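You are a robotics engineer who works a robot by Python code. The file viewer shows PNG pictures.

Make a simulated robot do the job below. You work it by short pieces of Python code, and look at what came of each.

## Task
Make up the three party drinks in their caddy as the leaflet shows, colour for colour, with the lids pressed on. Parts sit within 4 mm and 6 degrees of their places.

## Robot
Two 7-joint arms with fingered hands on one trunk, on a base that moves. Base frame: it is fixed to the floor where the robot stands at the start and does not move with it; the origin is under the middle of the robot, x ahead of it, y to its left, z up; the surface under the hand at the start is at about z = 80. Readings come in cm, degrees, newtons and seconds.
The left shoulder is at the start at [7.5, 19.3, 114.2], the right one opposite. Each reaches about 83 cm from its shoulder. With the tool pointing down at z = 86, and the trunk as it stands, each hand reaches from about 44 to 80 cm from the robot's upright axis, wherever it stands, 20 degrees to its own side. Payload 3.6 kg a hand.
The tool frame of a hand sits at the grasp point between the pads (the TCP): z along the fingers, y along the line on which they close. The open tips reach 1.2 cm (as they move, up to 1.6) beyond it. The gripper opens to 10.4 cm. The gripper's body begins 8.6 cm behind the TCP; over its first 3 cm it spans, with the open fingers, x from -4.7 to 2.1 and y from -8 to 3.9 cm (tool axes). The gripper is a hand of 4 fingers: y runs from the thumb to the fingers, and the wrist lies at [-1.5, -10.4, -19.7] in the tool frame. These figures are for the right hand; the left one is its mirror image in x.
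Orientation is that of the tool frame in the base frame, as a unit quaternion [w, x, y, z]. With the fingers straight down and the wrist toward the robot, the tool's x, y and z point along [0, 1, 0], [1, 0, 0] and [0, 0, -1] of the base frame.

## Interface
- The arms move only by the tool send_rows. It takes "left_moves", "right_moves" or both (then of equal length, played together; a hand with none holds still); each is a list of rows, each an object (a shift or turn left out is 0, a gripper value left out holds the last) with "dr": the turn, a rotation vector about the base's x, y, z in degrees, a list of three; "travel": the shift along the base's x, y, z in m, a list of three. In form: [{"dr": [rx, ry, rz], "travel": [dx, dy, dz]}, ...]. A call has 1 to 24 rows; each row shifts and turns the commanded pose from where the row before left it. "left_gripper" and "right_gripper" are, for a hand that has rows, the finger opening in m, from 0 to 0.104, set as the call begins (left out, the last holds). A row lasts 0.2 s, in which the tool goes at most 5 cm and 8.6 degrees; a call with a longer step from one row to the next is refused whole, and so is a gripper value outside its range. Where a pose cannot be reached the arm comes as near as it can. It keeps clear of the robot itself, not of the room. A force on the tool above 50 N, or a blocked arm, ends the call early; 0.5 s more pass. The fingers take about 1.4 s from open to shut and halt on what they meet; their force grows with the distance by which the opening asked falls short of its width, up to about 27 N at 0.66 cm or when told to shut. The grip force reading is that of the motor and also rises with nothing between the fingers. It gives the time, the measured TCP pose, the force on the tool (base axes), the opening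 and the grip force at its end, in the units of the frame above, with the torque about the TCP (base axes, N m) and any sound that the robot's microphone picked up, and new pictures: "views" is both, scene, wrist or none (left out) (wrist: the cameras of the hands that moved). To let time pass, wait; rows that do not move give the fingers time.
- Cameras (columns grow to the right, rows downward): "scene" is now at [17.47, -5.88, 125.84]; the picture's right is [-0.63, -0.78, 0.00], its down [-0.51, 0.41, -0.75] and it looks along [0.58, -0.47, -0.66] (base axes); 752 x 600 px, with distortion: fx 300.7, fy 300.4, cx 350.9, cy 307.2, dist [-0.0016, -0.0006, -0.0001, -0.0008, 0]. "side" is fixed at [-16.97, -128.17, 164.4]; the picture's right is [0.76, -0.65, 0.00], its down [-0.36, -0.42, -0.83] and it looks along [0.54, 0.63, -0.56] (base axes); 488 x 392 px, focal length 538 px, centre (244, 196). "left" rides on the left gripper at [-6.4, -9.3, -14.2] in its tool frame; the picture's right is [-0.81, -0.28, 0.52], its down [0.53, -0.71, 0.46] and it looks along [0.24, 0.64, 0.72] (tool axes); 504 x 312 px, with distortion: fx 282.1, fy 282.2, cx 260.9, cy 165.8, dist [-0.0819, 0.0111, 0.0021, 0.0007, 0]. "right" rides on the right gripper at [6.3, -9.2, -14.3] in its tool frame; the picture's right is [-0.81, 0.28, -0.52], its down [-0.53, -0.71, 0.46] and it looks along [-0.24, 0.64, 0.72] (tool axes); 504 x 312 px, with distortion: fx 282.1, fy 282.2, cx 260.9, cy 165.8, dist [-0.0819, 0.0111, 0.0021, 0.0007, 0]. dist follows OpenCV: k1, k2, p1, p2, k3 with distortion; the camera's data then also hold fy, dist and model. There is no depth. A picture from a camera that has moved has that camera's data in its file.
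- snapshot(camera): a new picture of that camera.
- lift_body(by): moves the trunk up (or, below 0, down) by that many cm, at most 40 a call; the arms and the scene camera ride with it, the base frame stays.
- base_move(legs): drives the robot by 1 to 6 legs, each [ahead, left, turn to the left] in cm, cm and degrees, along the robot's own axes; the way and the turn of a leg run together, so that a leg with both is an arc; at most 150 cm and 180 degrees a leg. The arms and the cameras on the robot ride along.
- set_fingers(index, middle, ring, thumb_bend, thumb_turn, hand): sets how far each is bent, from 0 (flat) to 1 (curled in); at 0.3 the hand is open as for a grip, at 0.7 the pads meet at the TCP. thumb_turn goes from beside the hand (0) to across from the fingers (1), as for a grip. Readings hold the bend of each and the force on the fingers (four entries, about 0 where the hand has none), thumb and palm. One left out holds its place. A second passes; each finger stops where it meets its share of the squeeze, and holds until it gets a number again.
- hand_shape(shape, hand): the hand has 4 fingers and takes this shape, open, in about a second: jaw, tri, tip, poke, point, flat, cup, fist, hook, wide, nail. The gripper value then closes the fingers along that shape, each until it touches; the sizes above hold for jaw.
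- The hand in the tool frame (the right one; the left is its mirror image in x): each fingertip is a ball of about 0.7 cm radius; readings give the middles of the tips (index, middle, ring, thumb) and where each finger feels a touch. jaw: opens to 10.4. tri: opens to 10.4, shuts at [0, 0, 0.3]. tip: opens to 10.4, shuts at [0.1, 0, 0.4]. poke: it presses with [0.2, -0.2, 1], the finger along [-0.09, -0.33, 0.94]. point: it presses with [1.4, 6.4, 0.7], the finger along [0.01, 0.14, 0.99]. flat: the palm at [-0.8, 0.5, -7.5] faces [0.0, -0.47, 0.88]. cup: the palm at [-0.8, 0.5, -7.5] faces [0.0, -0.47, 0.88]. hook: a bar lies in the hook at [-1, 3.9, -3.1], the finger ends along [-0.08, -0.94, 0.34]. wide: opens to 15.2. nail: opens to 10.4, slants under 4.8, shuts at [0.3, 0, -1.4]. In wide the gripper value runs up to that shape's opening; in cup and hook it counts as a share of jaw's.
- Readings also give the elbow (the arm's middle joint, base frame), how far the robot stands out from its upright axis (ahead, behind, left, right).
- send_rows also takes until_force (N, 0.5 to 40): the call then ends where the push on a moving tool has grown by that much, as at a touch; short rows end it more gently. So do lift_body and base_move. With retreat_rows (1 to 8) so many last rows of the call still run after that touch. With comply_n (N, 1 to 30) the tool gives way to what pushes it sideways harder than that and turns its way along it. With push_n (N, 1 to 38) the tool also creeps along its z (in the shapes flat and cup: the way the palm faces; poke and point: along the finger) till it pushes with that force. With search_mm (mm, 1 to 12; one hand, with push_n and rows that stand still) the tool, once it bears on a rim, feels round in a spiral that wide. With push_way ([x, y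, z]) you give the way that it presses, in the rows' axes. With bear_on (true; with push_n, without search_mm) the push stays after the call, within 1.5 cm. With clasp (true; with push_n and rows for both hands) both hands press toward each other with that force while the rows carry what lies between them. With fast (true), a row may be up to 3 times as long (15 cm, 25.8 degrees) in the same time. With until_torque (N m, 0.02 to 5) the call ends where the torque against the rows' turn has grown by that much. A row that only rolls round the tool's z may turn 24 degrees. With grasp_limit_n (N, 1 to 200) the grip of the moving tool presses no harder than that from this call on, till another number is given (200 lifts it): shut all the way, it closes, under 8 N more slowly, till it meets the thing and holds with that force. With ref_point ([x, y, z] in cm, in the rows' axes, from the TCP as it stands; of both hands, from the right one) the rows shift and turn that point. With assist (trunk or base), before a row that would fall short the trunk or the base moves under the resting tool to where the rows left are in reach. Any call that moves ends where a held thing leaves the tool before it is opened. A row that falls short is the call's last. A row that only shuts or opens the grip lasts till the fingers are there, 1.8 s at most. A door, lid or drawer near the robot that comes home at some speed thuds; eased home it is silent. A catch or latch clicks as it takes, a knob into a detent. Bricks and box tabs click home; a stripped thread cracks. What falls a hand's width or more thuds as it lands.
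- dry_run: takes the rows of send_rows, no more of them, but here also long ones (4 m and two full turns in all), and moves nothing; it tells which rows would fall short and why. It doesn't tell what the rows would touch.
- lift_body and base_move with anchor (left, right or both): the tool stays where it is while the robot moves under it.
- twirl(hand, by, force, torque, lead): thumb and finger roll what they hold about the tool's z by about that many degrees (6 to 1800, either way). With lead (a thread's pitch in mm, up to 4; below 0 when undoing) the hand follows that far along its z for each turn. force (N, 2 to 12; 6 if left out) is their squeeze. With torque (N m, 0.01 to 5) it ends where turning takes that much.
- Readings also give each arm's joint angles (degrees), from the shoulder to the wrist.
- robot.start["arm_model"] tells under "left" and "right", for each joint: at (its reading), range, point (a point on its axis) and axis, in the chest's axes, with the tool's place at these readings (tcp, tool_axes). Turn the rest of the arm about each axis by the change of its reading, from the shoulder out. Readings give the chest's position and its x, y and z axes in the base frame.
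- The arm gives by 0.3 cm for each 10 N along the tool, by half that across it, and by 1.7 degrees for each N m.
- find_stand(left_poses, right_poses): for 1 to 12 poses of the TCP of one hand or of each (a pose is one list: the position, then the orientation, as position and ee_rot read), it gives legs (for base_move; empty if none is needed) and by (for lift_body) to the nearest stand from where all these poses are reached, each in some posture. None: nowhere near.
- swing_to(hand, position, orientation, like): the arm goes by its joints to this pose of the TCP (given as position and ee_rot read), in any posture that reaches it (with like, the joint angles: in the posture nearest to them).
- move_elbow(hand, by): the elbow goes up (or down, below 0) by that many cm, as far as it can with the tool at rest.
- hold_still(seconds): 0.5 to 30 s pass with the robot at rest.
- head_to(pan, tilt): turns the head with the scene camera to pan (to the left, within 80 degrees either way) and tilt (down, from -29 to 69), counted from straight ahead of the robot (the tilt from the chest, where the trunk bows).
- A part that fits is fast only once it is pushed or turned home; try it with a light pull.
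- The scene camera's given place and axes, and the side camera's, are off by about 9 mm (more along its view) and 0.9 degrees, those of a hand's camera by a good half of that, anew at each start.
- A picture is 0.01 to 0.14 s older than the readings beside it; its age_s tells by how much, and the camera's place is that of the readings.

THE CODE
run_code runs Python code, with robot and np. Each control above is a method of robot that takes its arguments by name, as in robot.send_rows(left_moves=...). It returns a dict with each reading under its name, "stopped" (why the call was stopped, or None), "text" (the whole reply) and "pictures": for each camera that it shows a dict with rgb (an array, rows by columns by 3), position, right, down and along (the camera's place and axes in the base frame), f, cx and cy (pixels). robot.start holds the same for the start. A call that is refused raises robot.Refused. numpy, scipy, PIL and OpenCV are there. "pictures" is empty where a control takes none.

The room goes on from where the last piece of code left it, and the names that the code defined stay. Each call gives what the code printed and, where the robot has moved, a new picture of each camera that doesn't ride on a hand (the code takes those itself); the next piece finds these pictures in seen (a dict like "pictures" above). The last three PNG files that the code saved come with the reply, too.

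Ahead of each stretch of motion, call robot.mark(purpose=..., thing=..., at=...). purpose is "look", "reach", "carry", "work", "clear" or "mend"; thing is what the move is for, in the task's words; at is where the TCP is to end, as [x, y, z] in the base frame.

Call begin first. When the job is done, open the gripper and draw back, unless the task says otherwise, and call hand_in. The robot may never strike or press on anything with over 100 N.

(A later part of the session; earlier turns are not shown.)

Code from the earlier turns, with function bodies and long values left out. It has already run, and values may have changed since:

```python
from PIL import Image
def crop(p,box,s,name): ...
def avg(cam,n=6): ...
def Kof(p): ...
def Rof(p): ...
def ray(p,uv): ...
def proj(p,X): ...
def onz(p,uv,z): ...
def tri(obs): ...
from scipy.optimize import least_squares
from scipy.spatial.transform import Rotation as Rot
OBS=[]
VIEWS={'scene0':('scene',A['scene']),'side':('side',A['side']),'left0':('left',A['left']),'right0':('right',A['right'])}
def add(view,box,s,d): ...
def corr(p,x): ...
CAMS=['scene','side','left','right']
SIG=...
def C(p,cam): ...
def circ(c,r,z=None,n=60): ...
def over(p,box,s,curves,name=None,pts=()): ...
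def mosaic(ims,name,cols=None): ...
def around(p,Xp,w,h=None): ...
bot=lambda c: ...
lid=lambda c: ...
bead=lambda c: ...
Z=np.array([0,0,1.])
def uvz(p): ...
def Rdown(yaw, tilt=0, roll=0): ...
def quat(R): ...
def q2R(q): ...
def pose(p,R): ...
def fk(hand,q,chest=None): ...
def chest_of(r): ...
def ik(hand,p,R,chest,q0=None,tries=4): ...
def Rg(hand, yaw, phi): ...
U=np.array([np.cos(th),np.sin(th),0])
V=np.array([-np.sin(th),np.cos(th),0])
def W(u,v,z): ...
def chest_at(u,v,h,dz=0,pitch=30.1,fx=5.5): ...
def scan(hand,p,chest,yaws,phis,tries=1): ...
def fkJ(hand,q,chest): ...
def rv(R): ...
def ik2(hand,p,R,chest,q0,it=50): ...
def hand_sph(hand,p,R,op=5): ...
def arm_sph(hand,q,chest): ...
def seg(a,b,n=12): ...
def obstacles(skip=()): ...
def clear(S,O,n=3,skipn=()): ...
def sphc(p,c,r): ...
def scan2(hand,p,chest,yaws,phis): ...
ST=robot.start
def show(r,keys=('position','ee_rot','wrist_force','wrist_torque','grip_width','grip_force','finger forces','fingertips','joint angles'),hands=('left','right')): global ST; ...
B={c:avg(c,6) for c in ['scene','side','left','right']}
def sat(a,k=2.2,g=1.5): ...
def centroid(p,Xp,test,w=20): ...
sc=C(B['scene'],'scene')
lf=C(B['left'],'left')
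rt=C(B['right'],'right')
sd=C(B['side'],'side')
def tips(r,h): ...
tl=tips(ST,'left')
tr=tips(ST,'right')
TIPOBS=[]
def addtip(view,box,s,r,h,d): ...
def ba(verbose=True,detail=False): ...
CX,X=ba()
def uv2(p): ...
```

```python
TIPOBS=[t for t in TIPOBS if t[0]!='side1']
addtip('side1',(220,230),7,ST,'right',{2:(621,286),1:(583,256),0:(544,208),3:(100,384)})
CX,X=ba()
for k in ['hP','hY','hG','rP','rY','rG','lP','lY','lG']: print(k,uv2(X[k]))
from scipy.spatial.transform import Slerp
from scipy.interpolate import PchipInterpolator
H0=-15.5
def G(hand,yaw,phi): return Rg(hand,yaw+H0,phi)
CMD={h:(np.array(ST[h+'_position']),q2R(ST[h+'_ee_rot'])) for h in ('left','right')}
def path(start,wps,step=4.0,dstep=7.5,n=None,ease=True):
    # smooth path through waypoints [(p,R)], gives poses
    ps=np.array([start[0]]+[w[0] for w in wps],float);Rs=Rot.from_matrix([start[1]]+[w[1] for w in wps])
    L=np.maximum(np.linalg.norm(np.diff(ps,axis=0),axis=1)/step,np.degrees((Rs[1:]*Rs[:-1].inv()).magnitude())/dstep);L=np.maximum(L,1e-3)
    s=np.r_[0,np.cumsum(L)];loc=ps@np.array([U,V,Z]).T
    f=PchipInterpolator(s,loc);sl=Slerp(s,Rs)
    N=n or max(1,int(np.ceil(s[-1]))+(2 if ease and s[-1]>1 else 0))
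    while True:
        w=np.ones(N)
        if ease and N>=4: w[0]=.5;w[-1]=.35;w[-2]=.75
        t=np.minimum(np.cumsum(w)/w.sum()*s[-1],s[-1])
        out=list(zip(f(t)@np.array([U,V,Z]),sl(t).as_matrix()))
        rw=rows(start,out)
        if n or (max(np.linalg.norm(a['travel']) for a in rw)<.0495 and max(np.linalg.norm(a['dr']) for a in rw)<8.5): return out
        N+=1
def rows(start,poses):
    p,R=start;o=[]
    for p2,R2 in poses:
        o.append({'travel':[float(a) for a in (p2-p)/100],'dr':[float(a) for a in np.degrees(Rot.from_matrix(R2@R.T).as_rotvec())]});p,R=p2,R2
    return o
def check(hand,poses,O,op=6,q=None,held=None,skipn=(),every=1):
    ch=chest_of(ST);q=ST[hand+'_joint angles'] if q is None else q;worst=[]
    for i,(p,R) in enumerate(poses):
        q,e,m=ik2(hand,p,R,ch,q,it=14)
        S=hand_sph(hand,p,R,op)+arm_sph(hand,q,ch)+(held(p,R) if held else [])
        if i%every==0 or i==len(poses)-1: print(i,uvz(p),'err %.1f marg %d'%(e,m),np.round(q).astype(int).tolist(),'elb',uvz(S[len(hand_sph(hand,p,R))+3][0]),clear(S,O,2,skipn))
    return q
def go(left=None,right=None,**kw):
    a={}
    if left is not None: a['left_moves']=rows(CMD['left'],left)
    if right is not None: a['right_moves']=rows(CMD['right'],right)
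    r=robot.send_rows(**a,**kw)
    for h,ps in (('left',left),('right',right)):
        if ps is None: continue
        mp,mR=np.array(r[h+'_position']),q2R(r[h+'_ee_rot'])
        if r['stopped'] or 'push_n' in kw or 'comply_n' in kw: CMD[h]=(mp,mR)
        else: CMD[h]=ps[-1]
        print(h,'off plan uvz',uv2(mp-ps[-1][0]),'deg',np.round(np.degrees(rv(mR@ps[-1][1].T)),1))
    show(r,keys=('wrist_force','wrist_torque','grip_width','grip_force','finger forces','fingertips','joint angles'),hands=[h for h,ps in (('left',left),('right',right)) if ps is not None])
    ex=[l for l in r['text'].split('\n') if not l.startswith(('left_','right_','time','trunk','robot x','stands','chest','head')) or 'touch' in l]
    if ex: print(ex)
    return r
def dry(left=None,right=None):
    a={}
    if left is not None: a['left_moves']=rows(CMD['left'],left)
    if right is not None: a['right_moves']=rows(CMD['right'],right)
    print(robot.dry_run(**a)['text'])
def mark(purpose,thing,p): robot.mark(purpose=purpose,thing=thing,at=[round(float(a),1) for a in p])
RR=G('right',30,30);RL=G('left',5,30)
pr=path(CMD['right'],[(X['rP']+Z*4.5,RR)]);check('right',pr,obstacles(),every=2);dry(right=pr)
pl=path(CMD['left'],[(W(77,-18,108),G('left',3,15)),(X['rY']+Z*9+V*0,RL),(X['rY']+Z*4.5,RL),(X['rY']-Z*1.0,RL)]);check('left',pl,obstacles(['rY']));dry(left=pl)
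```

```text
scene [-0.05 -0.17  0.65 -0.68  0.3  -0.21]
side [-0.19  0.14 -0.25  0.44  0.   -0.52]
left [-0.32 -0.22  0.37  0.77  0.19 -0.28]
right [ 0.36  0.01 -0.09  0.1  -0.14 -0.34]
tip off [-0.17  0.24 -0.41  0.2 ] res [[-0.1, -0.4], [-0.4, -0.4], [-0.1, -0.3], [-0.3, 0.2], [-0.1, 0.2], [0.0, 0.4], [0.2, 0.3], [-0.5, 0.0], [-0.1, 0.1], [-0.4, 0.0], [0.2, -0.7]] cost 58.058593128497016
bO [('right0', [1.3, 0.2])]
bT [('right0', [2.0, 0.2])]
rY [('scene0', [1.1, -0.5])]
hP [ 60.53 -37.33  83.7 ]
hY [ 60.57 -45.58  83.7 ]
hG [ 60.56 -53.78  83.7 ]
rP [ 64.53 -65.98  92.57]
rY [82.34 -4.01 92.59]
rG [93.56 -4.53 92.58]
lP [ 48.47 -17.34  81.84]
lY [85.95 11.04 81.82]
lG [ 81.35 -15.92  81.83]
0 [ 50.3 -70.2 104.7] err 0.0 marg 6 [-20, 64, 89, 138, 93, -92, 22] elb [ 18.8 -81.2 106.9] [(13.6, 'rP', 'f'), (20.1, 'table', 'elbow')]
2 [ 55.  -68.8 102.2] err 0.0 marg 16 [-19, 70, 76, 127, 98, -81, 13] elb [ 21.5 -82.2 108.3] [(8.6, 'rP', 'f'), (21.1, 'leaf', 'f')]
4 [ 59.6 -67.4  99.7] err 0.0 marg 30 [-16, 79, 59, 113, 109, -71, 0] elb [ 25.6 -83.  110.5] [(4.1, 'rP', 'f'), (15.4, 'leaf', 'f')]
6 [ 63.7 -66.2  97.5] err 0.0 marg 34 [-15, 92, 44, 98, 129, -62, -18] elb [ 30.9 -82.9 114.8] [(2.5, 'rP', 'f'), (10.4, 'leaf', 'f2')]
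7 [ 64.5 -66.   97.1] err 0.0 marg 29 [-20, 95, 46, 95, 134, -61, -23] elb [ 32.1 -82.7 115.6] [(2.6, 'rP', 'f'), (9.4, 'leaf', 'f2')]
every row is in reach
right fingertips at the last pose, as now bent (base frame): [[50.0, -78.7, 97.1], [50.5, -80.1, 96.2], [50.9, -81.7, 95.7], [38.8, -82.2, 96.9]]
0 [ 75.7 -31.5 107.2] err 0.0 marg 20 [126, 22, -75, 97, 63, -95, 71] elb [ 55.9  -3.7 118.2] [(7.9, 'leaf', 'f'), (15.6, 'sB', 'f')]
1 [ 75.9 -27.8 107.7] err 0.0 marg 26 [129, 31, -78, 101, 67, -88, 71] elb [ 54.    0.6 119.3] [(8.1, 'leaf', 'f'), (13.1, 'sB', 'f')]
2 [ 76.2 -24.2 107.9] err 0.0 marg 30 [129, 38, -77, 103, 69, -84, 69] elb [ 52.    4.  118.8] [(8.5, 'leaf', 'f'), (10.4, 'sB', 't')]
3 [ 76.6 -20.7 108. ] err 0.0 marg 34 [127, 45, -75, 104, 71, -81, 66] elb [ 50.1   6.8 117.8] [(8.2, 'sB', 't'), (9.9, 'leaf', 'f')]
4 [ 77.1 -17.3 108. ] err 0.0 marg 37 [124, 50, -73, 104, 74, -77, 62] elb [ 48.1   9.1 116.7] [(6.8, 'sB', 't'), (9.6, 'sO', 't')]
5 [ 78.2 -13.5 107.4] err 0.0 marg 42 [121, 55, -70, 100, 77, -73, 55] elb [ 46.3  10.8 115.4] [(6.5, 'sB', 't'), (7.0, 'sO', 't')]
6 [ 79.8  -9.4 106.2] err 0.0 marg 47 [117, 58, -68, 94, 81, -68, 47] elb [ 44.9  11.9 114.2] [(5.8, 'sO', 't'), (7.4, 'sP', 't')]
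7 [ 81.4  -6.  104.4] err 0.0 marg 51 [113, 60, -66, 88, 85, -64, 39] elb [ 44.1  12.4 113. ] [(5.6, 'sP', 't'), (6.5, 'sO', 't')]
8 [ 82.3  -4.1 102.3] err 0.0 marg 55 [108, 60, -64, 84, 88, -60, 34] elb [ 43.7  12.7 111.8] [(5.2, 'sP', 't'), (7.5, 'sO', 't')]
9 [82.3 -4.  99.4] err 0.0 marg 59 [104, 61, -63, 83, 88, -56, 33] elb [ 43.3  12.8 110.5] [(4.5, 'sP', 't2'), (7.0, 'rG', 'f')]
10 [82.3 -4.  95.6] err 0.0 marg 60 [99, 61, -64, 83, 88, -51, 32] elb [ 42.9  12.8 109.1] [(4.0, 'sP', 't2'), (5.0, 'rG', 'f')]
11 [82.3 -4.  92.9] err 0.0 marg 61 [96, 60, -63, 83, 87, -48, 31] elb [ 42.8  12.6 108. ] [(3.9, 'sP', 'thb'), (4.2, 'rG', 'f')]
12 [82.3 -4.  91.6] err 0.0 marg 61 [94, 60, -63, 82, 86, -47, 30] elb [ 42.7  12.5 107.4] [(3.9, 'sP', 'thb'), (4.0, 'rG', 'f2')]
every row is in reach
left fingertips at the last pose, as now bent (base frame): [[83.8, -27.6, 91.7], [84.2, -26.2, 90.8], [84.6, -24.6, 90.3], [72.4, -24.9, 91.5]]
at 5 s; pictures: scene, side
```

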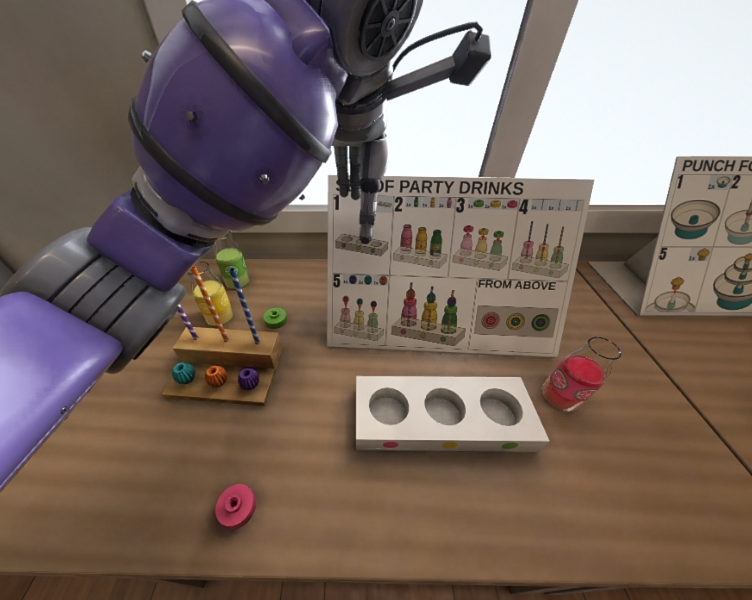

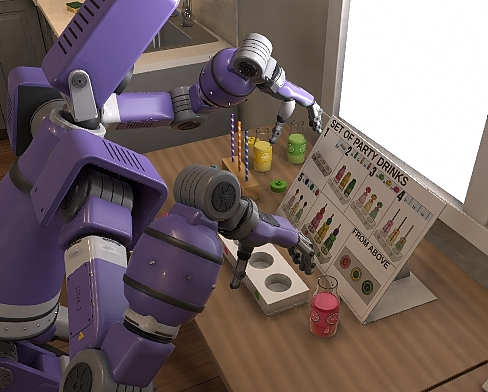

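```python
mark('reach','pink bottle and yellow bottle',X['rP']+Z*4.5)
r=robot.hand_shape(shape='tri',hand='right');r=robot.hand_shape(shape='tri',hand='left');show(r,keys=('fingertips','bend','grip_width'))
pl=path(CMD['left'],[(W(77,-18,108),G('left',3,15)),(X['rY']+Z*10,RL)],n=11)
pr=path(CMD['right'],[(X['rP']+Z*4.5,RR)],n=11)
r=go(left=pl,right=pr,left_gripper=.068,right_gripper=.068)
print(r['left_elbow'],r['right_elbow'],r['chest position'])
D={c:avg(c,3) for c in ['scene','side','left','right']}
lf=C(D['left'],'left');rt=C(D['right'],'right')
mosaic([over(rt,(100,100,400,312),3,[circ(X['rP'],1.9),circ(X['hG'],2.9)]),over(lf,(150,100,450,312),3,[circ(X['rY'],1.9),circ(X['rG'],1.9)])],'a.png')
```

```text
t 7.0 stopped None
left uvz [ 75.66 -33.45 106.84] {'fingertips': [[-0.79, 5.82, 0.32], [0.87, 5.9, 0.51], [2.42, -0.78, -5.0], [-0.07, -5.99, 0.21]], 'bend': [0.31, 0.3, 0.92, 0.3, 0.97], 'grip_width': 10.21}
right uvz [ 49.18 -70.56 105.37] {'fingertips': [[0.84, 5.75, 0.27], [-0.99, 5.89, 0.38], [-2.52, -0.7, -5.63], [0.0, -6.0, 0.15]], 'bend': [0.31, 0.3, 0.95, 0.3, 0.97], 'grip_width': 10.18}
left off plan uvz [-0.24  0.09  0.13] deg [-0.1 -0.1  0.1]
right off plan uvz [ 0.1  -0.13  0.13] deg [ 0.   0.2 -0.2]
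t 9.7 stopped None
left uvz [ 82.1   -3.92 102.72] {'wrist_force': [-0.2, 0.4, 0.4], 'wrist_torque': [-0.02, 0.01, 0.01], 'grip_width': 6.8, 'grip_force': 0.1, 'finger forces': [0.0, 0.0, 0.0, 0.0, 0.0, 0.0], 'fingertips': [[-0.93, 4.15, 0.36], [0.88, 4.12, 0.39], [2.49, -0.68, -5.64], [-0.04, -4.21, 0.28]], 'joint angles': [86.6, 47.5, -24.1, 83.6, 70.1, -78.4, 30.3]}
right uvz [ 64.63 -66.11  97.2 ] {'wrist_force': [0.9, 0.1, -0.3], 'wrist_torque': [0.02, 0.01, -0.01], 'grip_width': 6.79, 'grip_force': 0.1, 'finger forces': [0.0, 0.0, 0.0, 0.0, 0.0, 0.0], 'fingertips': [[0.94, 4.17, 0.41], [-0.93, 4.24, 0.45], [-2.52, -0.7, -5.63], [-0.03, -4.19, 0.37]], 'joint angles': [-16.1, 95.8, 41.0, 94.4, 135.8, -61.1, -23.8]}
["left joints allow a turn about the tool's z of: [70.0, -110.0]", "right joints allow a turn about the tool's z of: [190.0, -80.0]"]
[46.77, -3.27, 104.46] [9.27, -88.22, 116.01] [15.33, -38.06, 115.18]
at 10 s; pictures: scene, side, a.png
```

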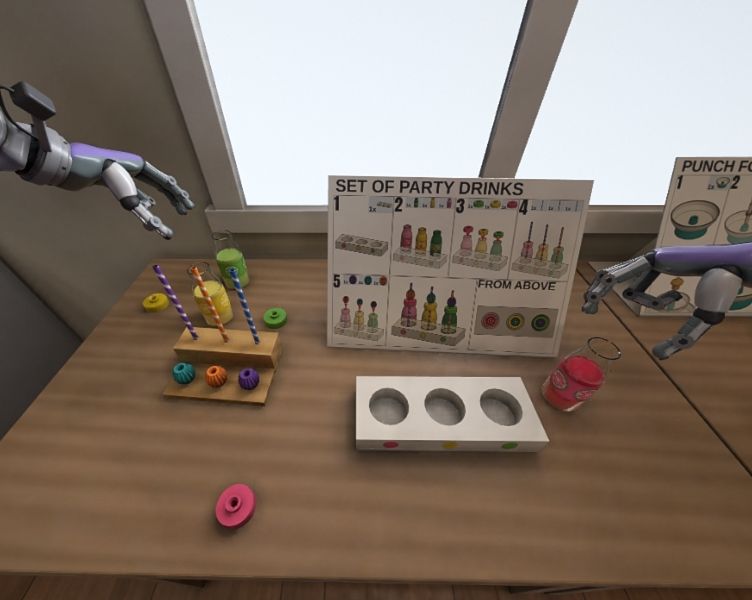

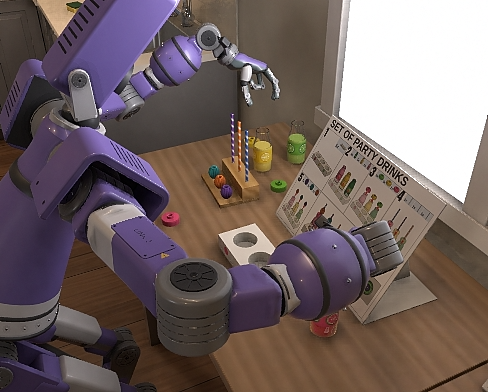

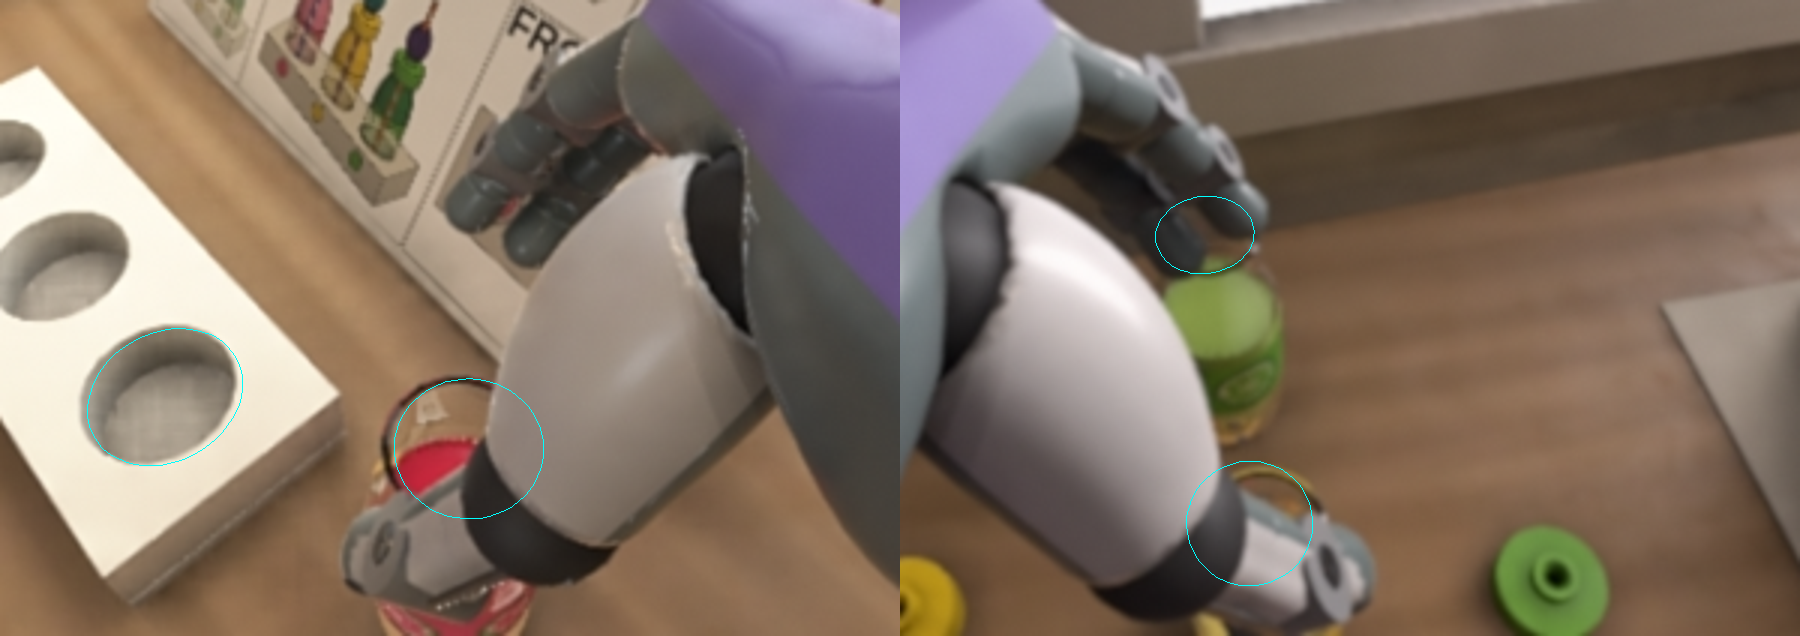

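```python
sc=C(D['scene'],'scene');sd=C(D['side'],'side')
mosaic([over(sc,(180,222,260,332),9,[circ(X['rG'],1.9),circ(X['rY'],1.9)],pts=[X['sO_t'],X['sB_t']]),over(sd,(245,110,325,220),9,[circ(X['rG'],1.9),circ(X['rY'],1.9)])],'a.png')
over(lf,(230,160,450,312),6,[circ(X['rY'],1.9),circ(X['rG'],1.9),circ(X['lG'],.45)],'b.png',[X['lG']])
mosaic([over(sc,(530,325,640,420),8,[circ(X['rP'],1.9),circ(X['rP'],2.75,80.1)]),over(rt,(90,190,310,312),4,[circ(X['rP'],1.9),circ(X['hG'],2.9)],pts=[X['c3'],X['c4']])],'c.png')
print(D['scene']['position'],B['scene']['position'],D['scene']['along'],B['scene']['along'])
```

```text
[ 28.26 -41.42 125.35] [ 28.29 -41.43 125.26] [ 0.6845 -0.1819 -0.7059] [ 0.6845 -0.182  -0.7059]
at 10 s; pictures: a.png, b.png, c.png
```

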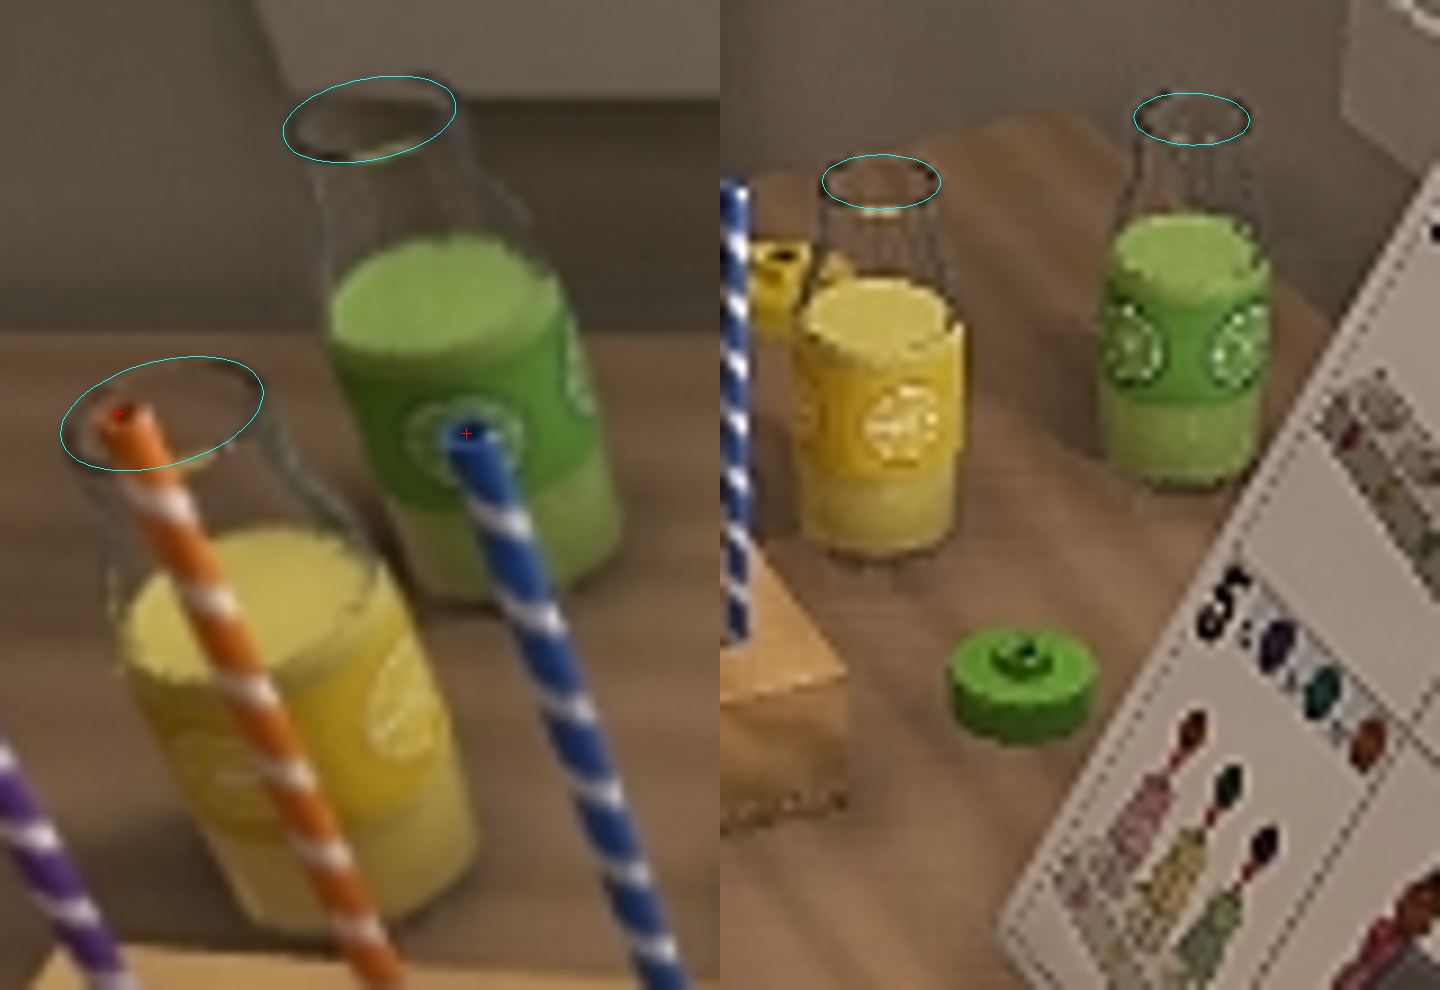

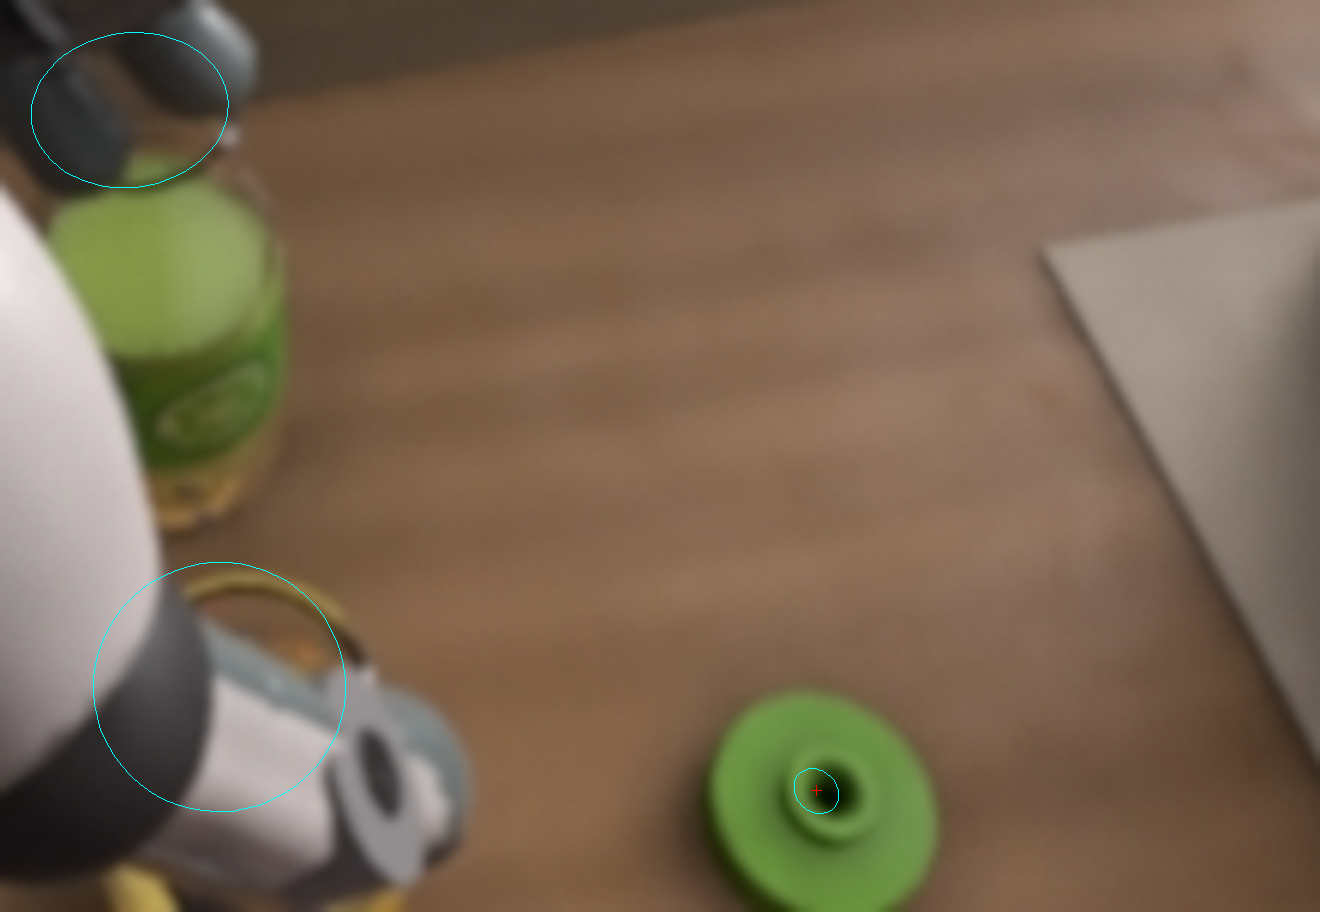

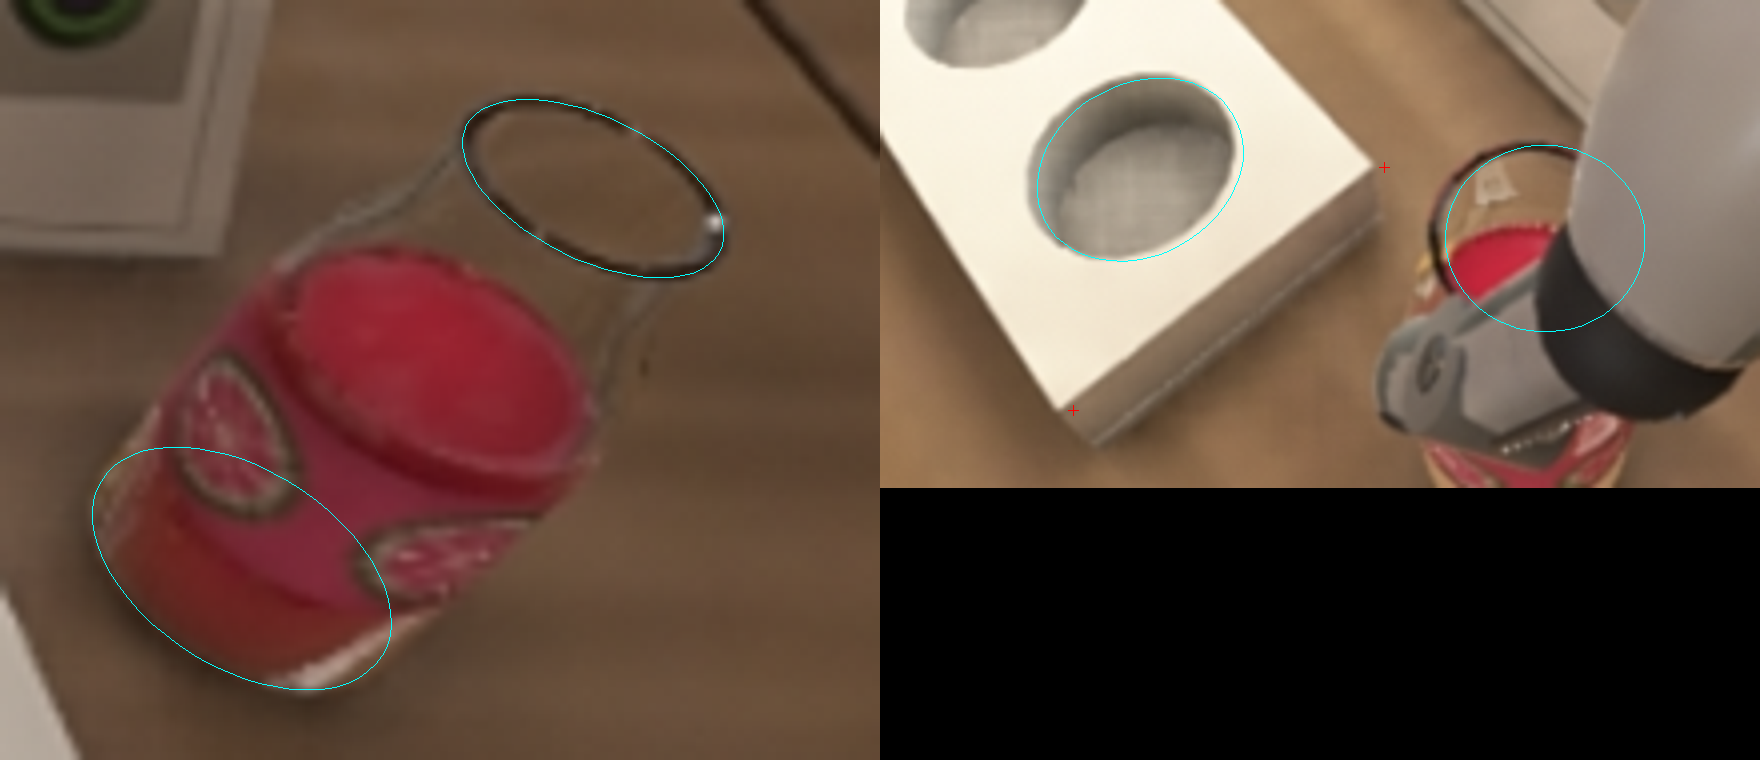

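```python
def vtips(r,h):
    R=q2R(r[h+'_ee_rot']);return [np.array(r[h+'_position'])+R@(np.array(t)+([0,-.17,.24] if i<3 else [0,-.41,.2])) for i,t in enumerate(r[h+'_fingertips'])]
tl=vtips(ST,'left');tr=vtips(ST,'right')
def ballc(p,c,r=.68):
    d=c-np.array(p['position']);d/=np.linalg.norm(d);a=np.cross(d,Z);a/=np.linalg.norm(a);b=np.cross(d,a);t=np.linspace(0,2*np.pi,30)
    return c+r*(np.outer(np.cos(t),a)+np.outer(np.sin(t),b))
mosaic([over(sc,(130,180,220,250),8,[ballc(sc,t) for t in tl]),over(sc,(575,285,695,370),6,[ballc(sc,t) for t in tr]),over(sd,(225,60,315,130),8,[ballc(sd,t) for t in tl]),over(lf,(215,140,305,210),8,[ballc(lf,t) for t in tl]),over(rt,(230,140,320,210),8,[ballc(rt,t) for t in tr])],'a.png',2)
for h in ('left','right'):
    p=D[h];R=q2R(ST[h+'_ee_rot']);print(h,np.round(R.T@(p['position']-np.array(ST[h+'_position'])),2),np.round(R.T@p['along'],3))
    p=B[h];print(p['age_s'])
    P_,Rt,_,_=fkJ(h,ST[h+'_joint angles'],chest_of(ST));print('fk diff',uv2(P_-ST[h+'_position']))
```

```text
left [ -6.47  -9.24 -14.11] [0.245 0.645 0.724]
0.023
fk diff [ 0.1  -0.11 -0.13]
right [  6.32  -9.25 -14.22] [-0.242  0.645  0.725]
0.03
fk diff [ 0.1  -0.01 -0.05]
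at 10 s; pictures: a.png
```

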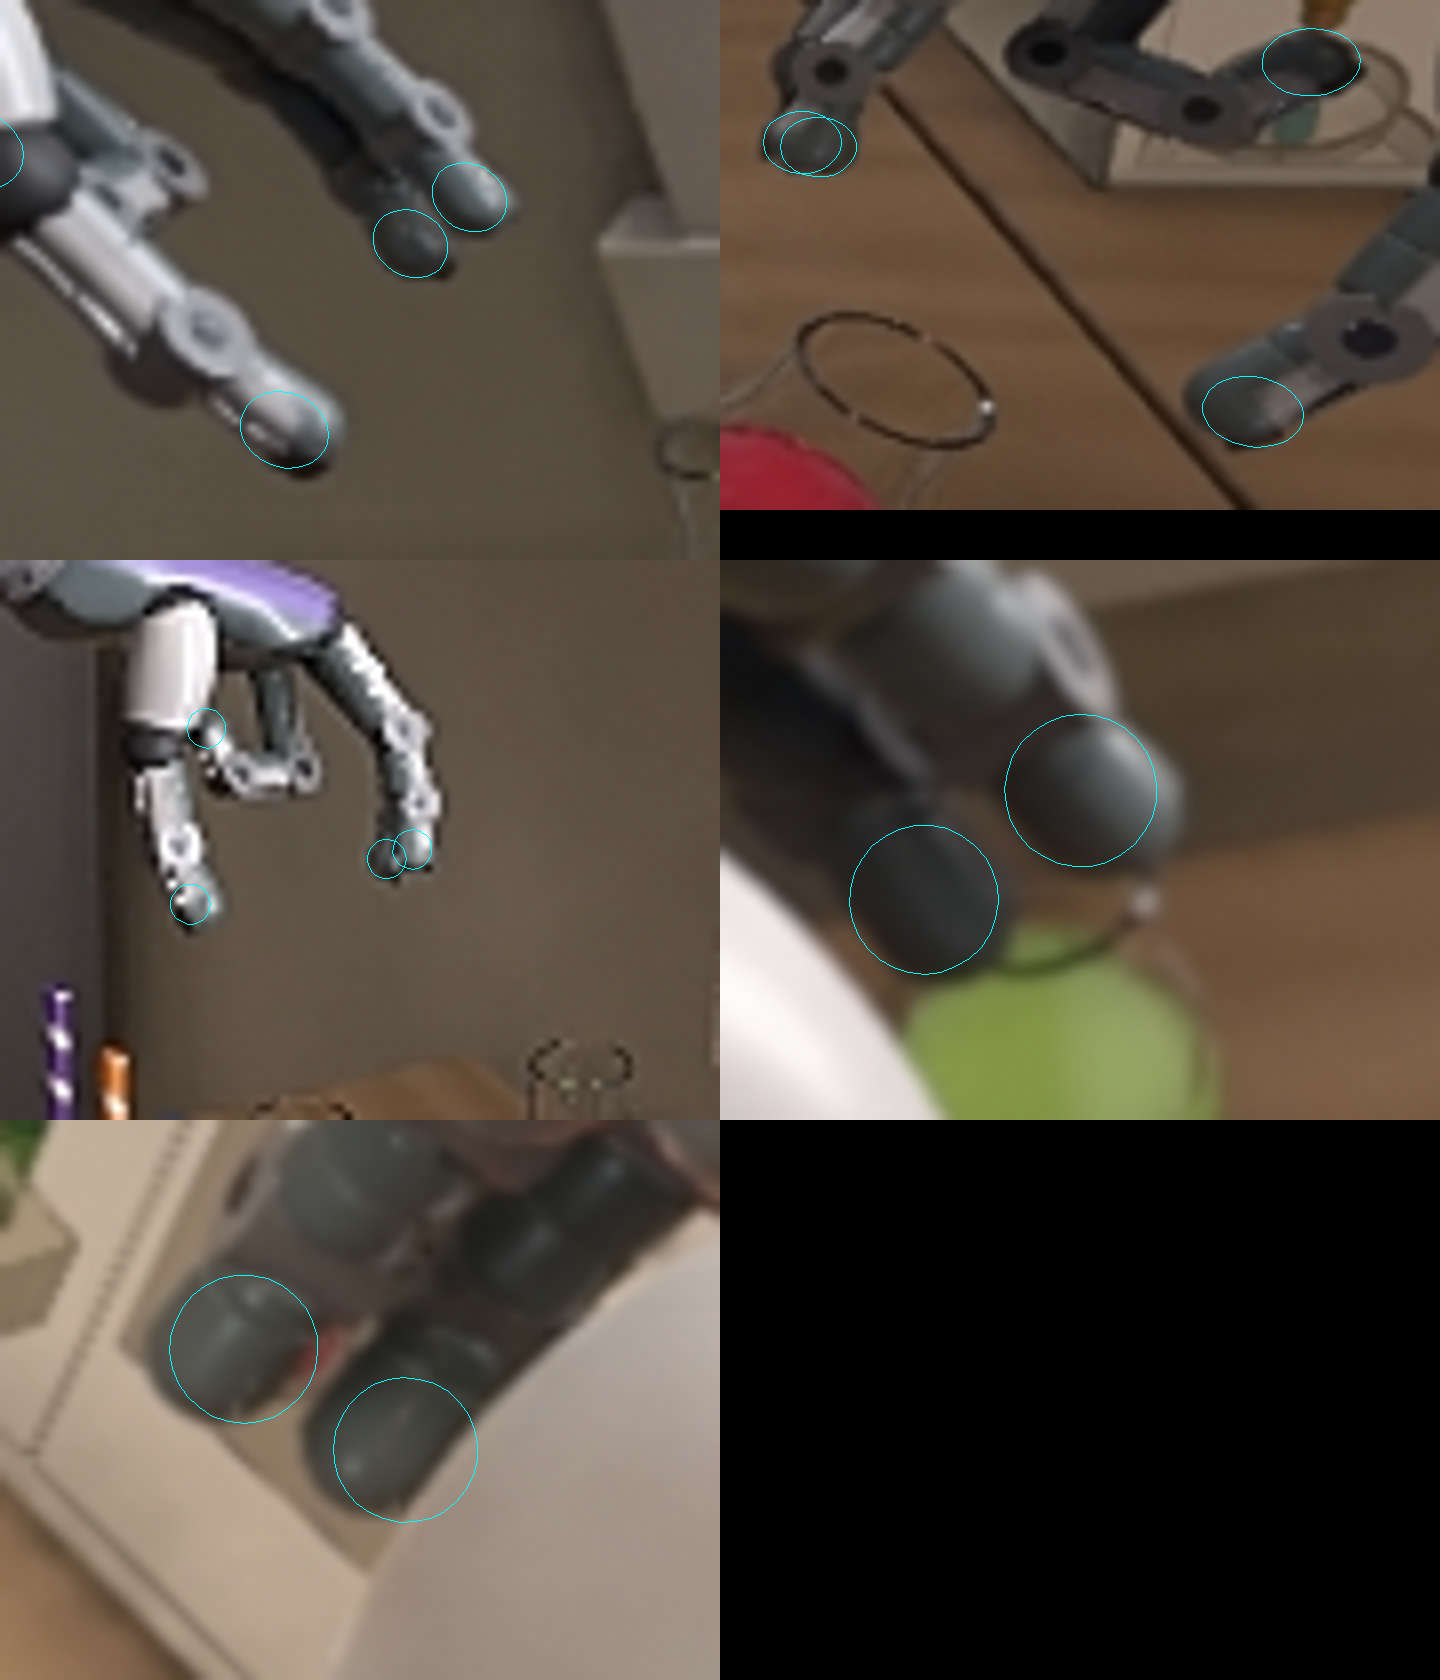

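```python
VIEWS.update({'scene2':('scene',D['scene']),'right2':('right',D['right']),'left2':('left',D['left'])})
add('scene2',(180,222),9,dict(rG=(374,117),rY=(164,413),sO_t=(122,416),sB_t=(468,434)))
add('scene2',(530,325),8,dict(rP=(594,188)))
add('left2',(230,160),6,dict(lG=(831,793),rY=(241,694),rG=(144,111)))
add('right2',(90,190),4,dict(hG=(252,166),c3=(495,166),c4=(179,409),c4b=(217,445),rP=(651,237)))
addtip('left2',(215,140),8,ST,'left',{0:(382,240),1:(217,345)})
addtip('right2',(230,140),8,ST,'right',{0:(224,226),1:(380,318)})
addtip('scene2',(130,180),8,ST,'left',{0:(478,199),1:(416,246),3:(298,428)})
addtip('scene2',(575,285),6,ST,'right',{3:(517,405)})
def ba(verbose=True):
    names=sorted({k for v,k,uv in OBS if sum(1 for a,b,c in OBS if b==k)>=2})
    X0=[X[n] if n in X else tri([(VIEWS[v][1],uv) for v,k,uv in OBS if k==n])[0] for n in names]
    vs=[v for v in VIEWS if VIEWS[v][0]!='side'];nv=len(vs);o0=28+3*nv
    def cams(x):
        cx={c:x[6*i:6*i+6] for i,c in enumerate(CAMS)};out={}
        for v,(c,p) in VIEWS.items():
            d=np.r_[x[28+3*vs.index(v):31+3*vs.index(v)],0,0,0] if v in vs else 0
            out[v]=corr(p,cx[c]+d)
        return cx,out
    def tipres(cs,o):
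        return np.array([proj(cs[v],p+R@(t+(np.array([0,o[0],o[1]]) if i<3 else np.array([0,o[2],o[3]]))))[0]-uv for v,h,i,p,R,t,uv in TIPOBS])
    def res(x):
        cx,cs=cams(x);X=dict(zip(names,x[o0:].reshape(-1,3)))
        r=[cx[c]/SIG[c] for c in CAMS]+[x[24:28]/.5,x[28:o0]/.06,tipres(cs,x[24:28]).ravel()/1.5]
        for v in VIEWS:
            o=[(k,uv) for vv,k,uv in OBS if vv==v and k in X]
            if o: r.append(((proj(cs[v],[X[k] for k,uv in o])-np.array([uv for k,uv in o]))/.5).ravel())
        for grp in [['hP','hY','hG','c1','c2','c3','c4'],['sP_b','sO_b','sB_b','k1','k2','k3','k4'],['lP','lY','lG'],['rP','rY','rG'],['bT','bO','bP'],['f0','f3']]:
            z=np.array([X[k][2] for k in grp if k in X]); r.append((z-z.mean())/.05)
        return np.concatenate(r)
    s=least_squares(res,np.concatenate([np.ravel([CX[c] for c in CAMS]),np.zeros(o0-24),np.ravel(X0)]),loss='soft_l1',f_scale=2)
    cx,cs=cams(s.x);Xn=dict(X);Xn.update(zip(names,s.x[o0:].reshape(-1,3)))
    if verbose:
        for c in CAMS: print(c,np.round(cx[c],2))
        print('tip off',np.round(s.x[24:28],2),'res',np.round(tipres(cs,s.x[24:28]),1).tolist(),'cost',s.cost)
        print({v:np.round(s.x[28+3*i:31+3*i],2).tolist() for i,v in enumerate(vs)})
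        for n in names:
            e=[(v,np.round(proj(cs[v],Xn[n])[0]-uv,1).tolist()) for v,k,uv in OBS if k==n]
            e=[a for a in e if max(abs(np.array(a[1])))>.9]
            if e: print(n,e)
    return cx,Xn
CX,X=ba()
for k in ['hP','hY','hG','rP','rY','rG','lP','lY','lG']: print(k,uv2(X[k]))
```

```text
scene [ 0.03 -0.24  0.52 -0.7   0.34 -0.2 ]
side [-0.09  0.09 -0.09  0.41  0.06 -0.54]
left [-0.5  -0.23  0.2   0.55  0.02 -0.47]
right [ 0.6  -0.06 -0.15  0.11  0.02 -0.3 ]
tip off [-0.09  0.17 -0.23  0.16] res [[-0.0, -0.0], [-0.2, -0.1], [-0.6, -0.4], [-0.7, 0.1], [-0.4, 0.4], [-0.3, 0.5], [-0.3, 0.1], [0.1, 0.2], [0.4, 0.4], [0.1, 0.2], [1.1, -0.5], [-0.9, -0.8], [0.3, -0.3], [0.1, 0.1], [0.8, 1.3], [-0.7, 0.1], [-0.4, -0.0], [-0.9, 0.3], [-0.1, 0.4]] cost 60.251140372928894
{'scene0': [0.04, -0.01, -0.0], 'left0': [-0.02, 0.05, 0.04], 'right0': [0.04, 0.03, 0.0], 'scene1': [-0.01, 0.01, 0.01], 'right1': [-0.09, -0.02, -0.02], 'left1': [0.06, -0.02, -0.05], 'scene2': [-0.03, 0.0, -0.01], 'right2': [0.05, -0.01, 0.02], 'left2': [-0.06, -0.04, 0.01]}
bO [('right0', [1.1, 0.2])]
bT [('right0', [1.7, 0.1])]
rY [('scene0', [1.4, -0.4])]
hP [ 60.46 -37.37  83.91]
hY [ 60.5  -45.58  83.91]
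hG [ 60.5  -53.79  83.9 ]
rP [ 64.45 -65.99  92.76]
rY [82.16 -4.1  92.8 ]
rG [93.48 -4.64 92.78]
lP [ 48.43 -17.42  82.06]
lY [85.87 10.94 82.04]
lG [ 81.26 -15.99  82.04]
at 10 s; pictures: none, as the robot has not moved
```

```python
def still(h,n=1): return [CMD[h]]*n
def gp(c,R,off=(0,0,.45)): return np.array(c)-R@np.array(off)
pg=gp(X['rP']-Z*1.15,RR)
mark('reach','pink bottle',pg)
r=go(right=path(CMD['right'],[(pg,RR)],n=4))
r=go(right=still('right'),right_gripper=0.0,grasp_limit_n=18)
print(r['text'])
E={c:avg(c,2) for c in ['scene','right']}
sc=C(E['scene'],'scene');rt=C(E['right'],'right')
mosaic([over(sc,(530,310,660,420),6,[circ(X['rP'],1.9),circ(X['rP'],2.75,80.2)]),over(rt,(150,130,345,295),4,[circ(X['rP'],1.9)])],'a.png')
```

```text
right off plan uvz [ 0.07  0.11 -0.06] deg [ 0.   0.2 -0.2]
t 10.9 stopped None
right uvz [ 64.64 -66.07  91.94] {'wrist_force': [0.1, -0.1, -0.1], 'wrist_torque': [0.02, 0.01, 0.0], 'grip_width': 6.79, 'grip_force': 0.0, 'finger forces': [0.0, 0.0, 0.1, 0.0, 0.1, 0.1], 'fingertips': [[0.94, 4.17, 0.41], [-0.93, 4.24, 0.45], [-2.52, -0.7, -5.63], [-0.03, -4.19, 0.37]], 'joint angles': [-22.7, 97.5, 37.6, 93.2, 140.4, -54.1, -32.2]}
["right joints allow a turn about the tool's z of: [200.0, -90.0]"]
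right off plan uvz [ 0.08  0.14 -0.04] deg [-0.   0.3 -0.2]
t 13.2 stopped None
right uvz [ 64.64 -66.05  91.96] {'wrist_force': [1.0, 1.6, -0.3], 'wrist_torque': [0.02, 0.01, -0.02], 'grip_width': 3.05, 'grip_force': 18.2, 'finger forces': [8.3, 8.8, 0.0, 0.1, 16.0, 0.0], 'fingertips': [[0.94, 2.04, 0.4], [-0.87, 2.2, 0.37], [-2.53, -0.68, -6.2], [0.02, -2.5, 0.25]], 'joint angles': [-22.7, 97.5, 37.6, 93.2, 140.3, -54.0, -32.1]}
['right_touch: [[0.7, 1.75, 0.28], [-0.84, 1.81, 0.32], -, [0.03, -2.0, 0.2]]', "right joints allow a turn about the tool's z of: [200.0, -90.0]"]
time: 13.2
left_position: [78.05, -25.73, 102.72]
left_ee_rot: [0.166, 0.742, 0.619, -0.199]
left_wrist_force: [0.2, -0.1, -0.8]
left_mean force: [0.06, 0.07, 0.1]
left_wrist_torque: [-0.03, -0.06, 0.0]
left_grip_width: 6.8
left_grip_force: 0.1
left_shape: tri
left_bend: [0.44, 0.44, 0.95, 0.44, 0.99]
left_finger forces: [0.0, 0.0, 0.0, 0.0, 0.0, 0.1]
left_fingertips: [[-0.93, 4.15, 0.36], [0.88, 4.12, 0.39], [2.49, -0.68, -5.64], [-0.04, -4.21, 0.28]]
left_joint angles: [86.7, 47.5, -24.2, 83.7, 70.0, -78.4, 30.5]
left_elbow: [46.77, -3.27, 104.46]
right_position: [44.64, -80.92, 91.96]
right_ee_rot: [-0.206, 0.593, 0.762, 0.157]
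right_wrist_force: [1.0, 1.6, -0.3]
right_mean force: [0.19, 0.18, 0.2]
right_wrist_torque: [0.02, 0.01, -0.02]
right_grip_width: 3.05
right_grip_force: 18.2
right_shape: tri
right_bend: [0.59, 0.58, 0.99, 0.56, 1.0]
right_finger forces: [8.3, 8.8, 0.0, 0.1, 16.0, 0.0]
right_fingertips: [[0.94, 2.04, 0.4], [-0.87, 2.2, 0.37], [-2.53, -0.68, -6.2], [0.02, -2.5, 0.25]]
right_touch: [[0.7, 1.75, 0.28], [-0.84, 1.81, 0.32], -, [0.03, -2.0, 0.2]]
right_joint angles: [-22.7, 97.5, 37.6, 93.2, 140.3, -54.0, -32.1]
right_elbow: [9.86, -88.53, 115.85]
right joints allow a turn about the tool's z of: [200.0, -90.0]
trunk travel left (down, up): [-37.5, 16.1]
robot x, y, heading: [9.69, -36.81, -15.1]
stands out: [70.3, 26.6, 49.0, 59.6]
chest position: [15.35, -38.06, 115.18]
chest axes: [[0.8371, -0.2208, -0.5005], [0.255, 0.9669, -0.0001], [0.484, -0.1276, 0.8657]]
head pan, tilt: [-0.1, 44.9]
at 13 s; pictures: scene, side, a.png
```

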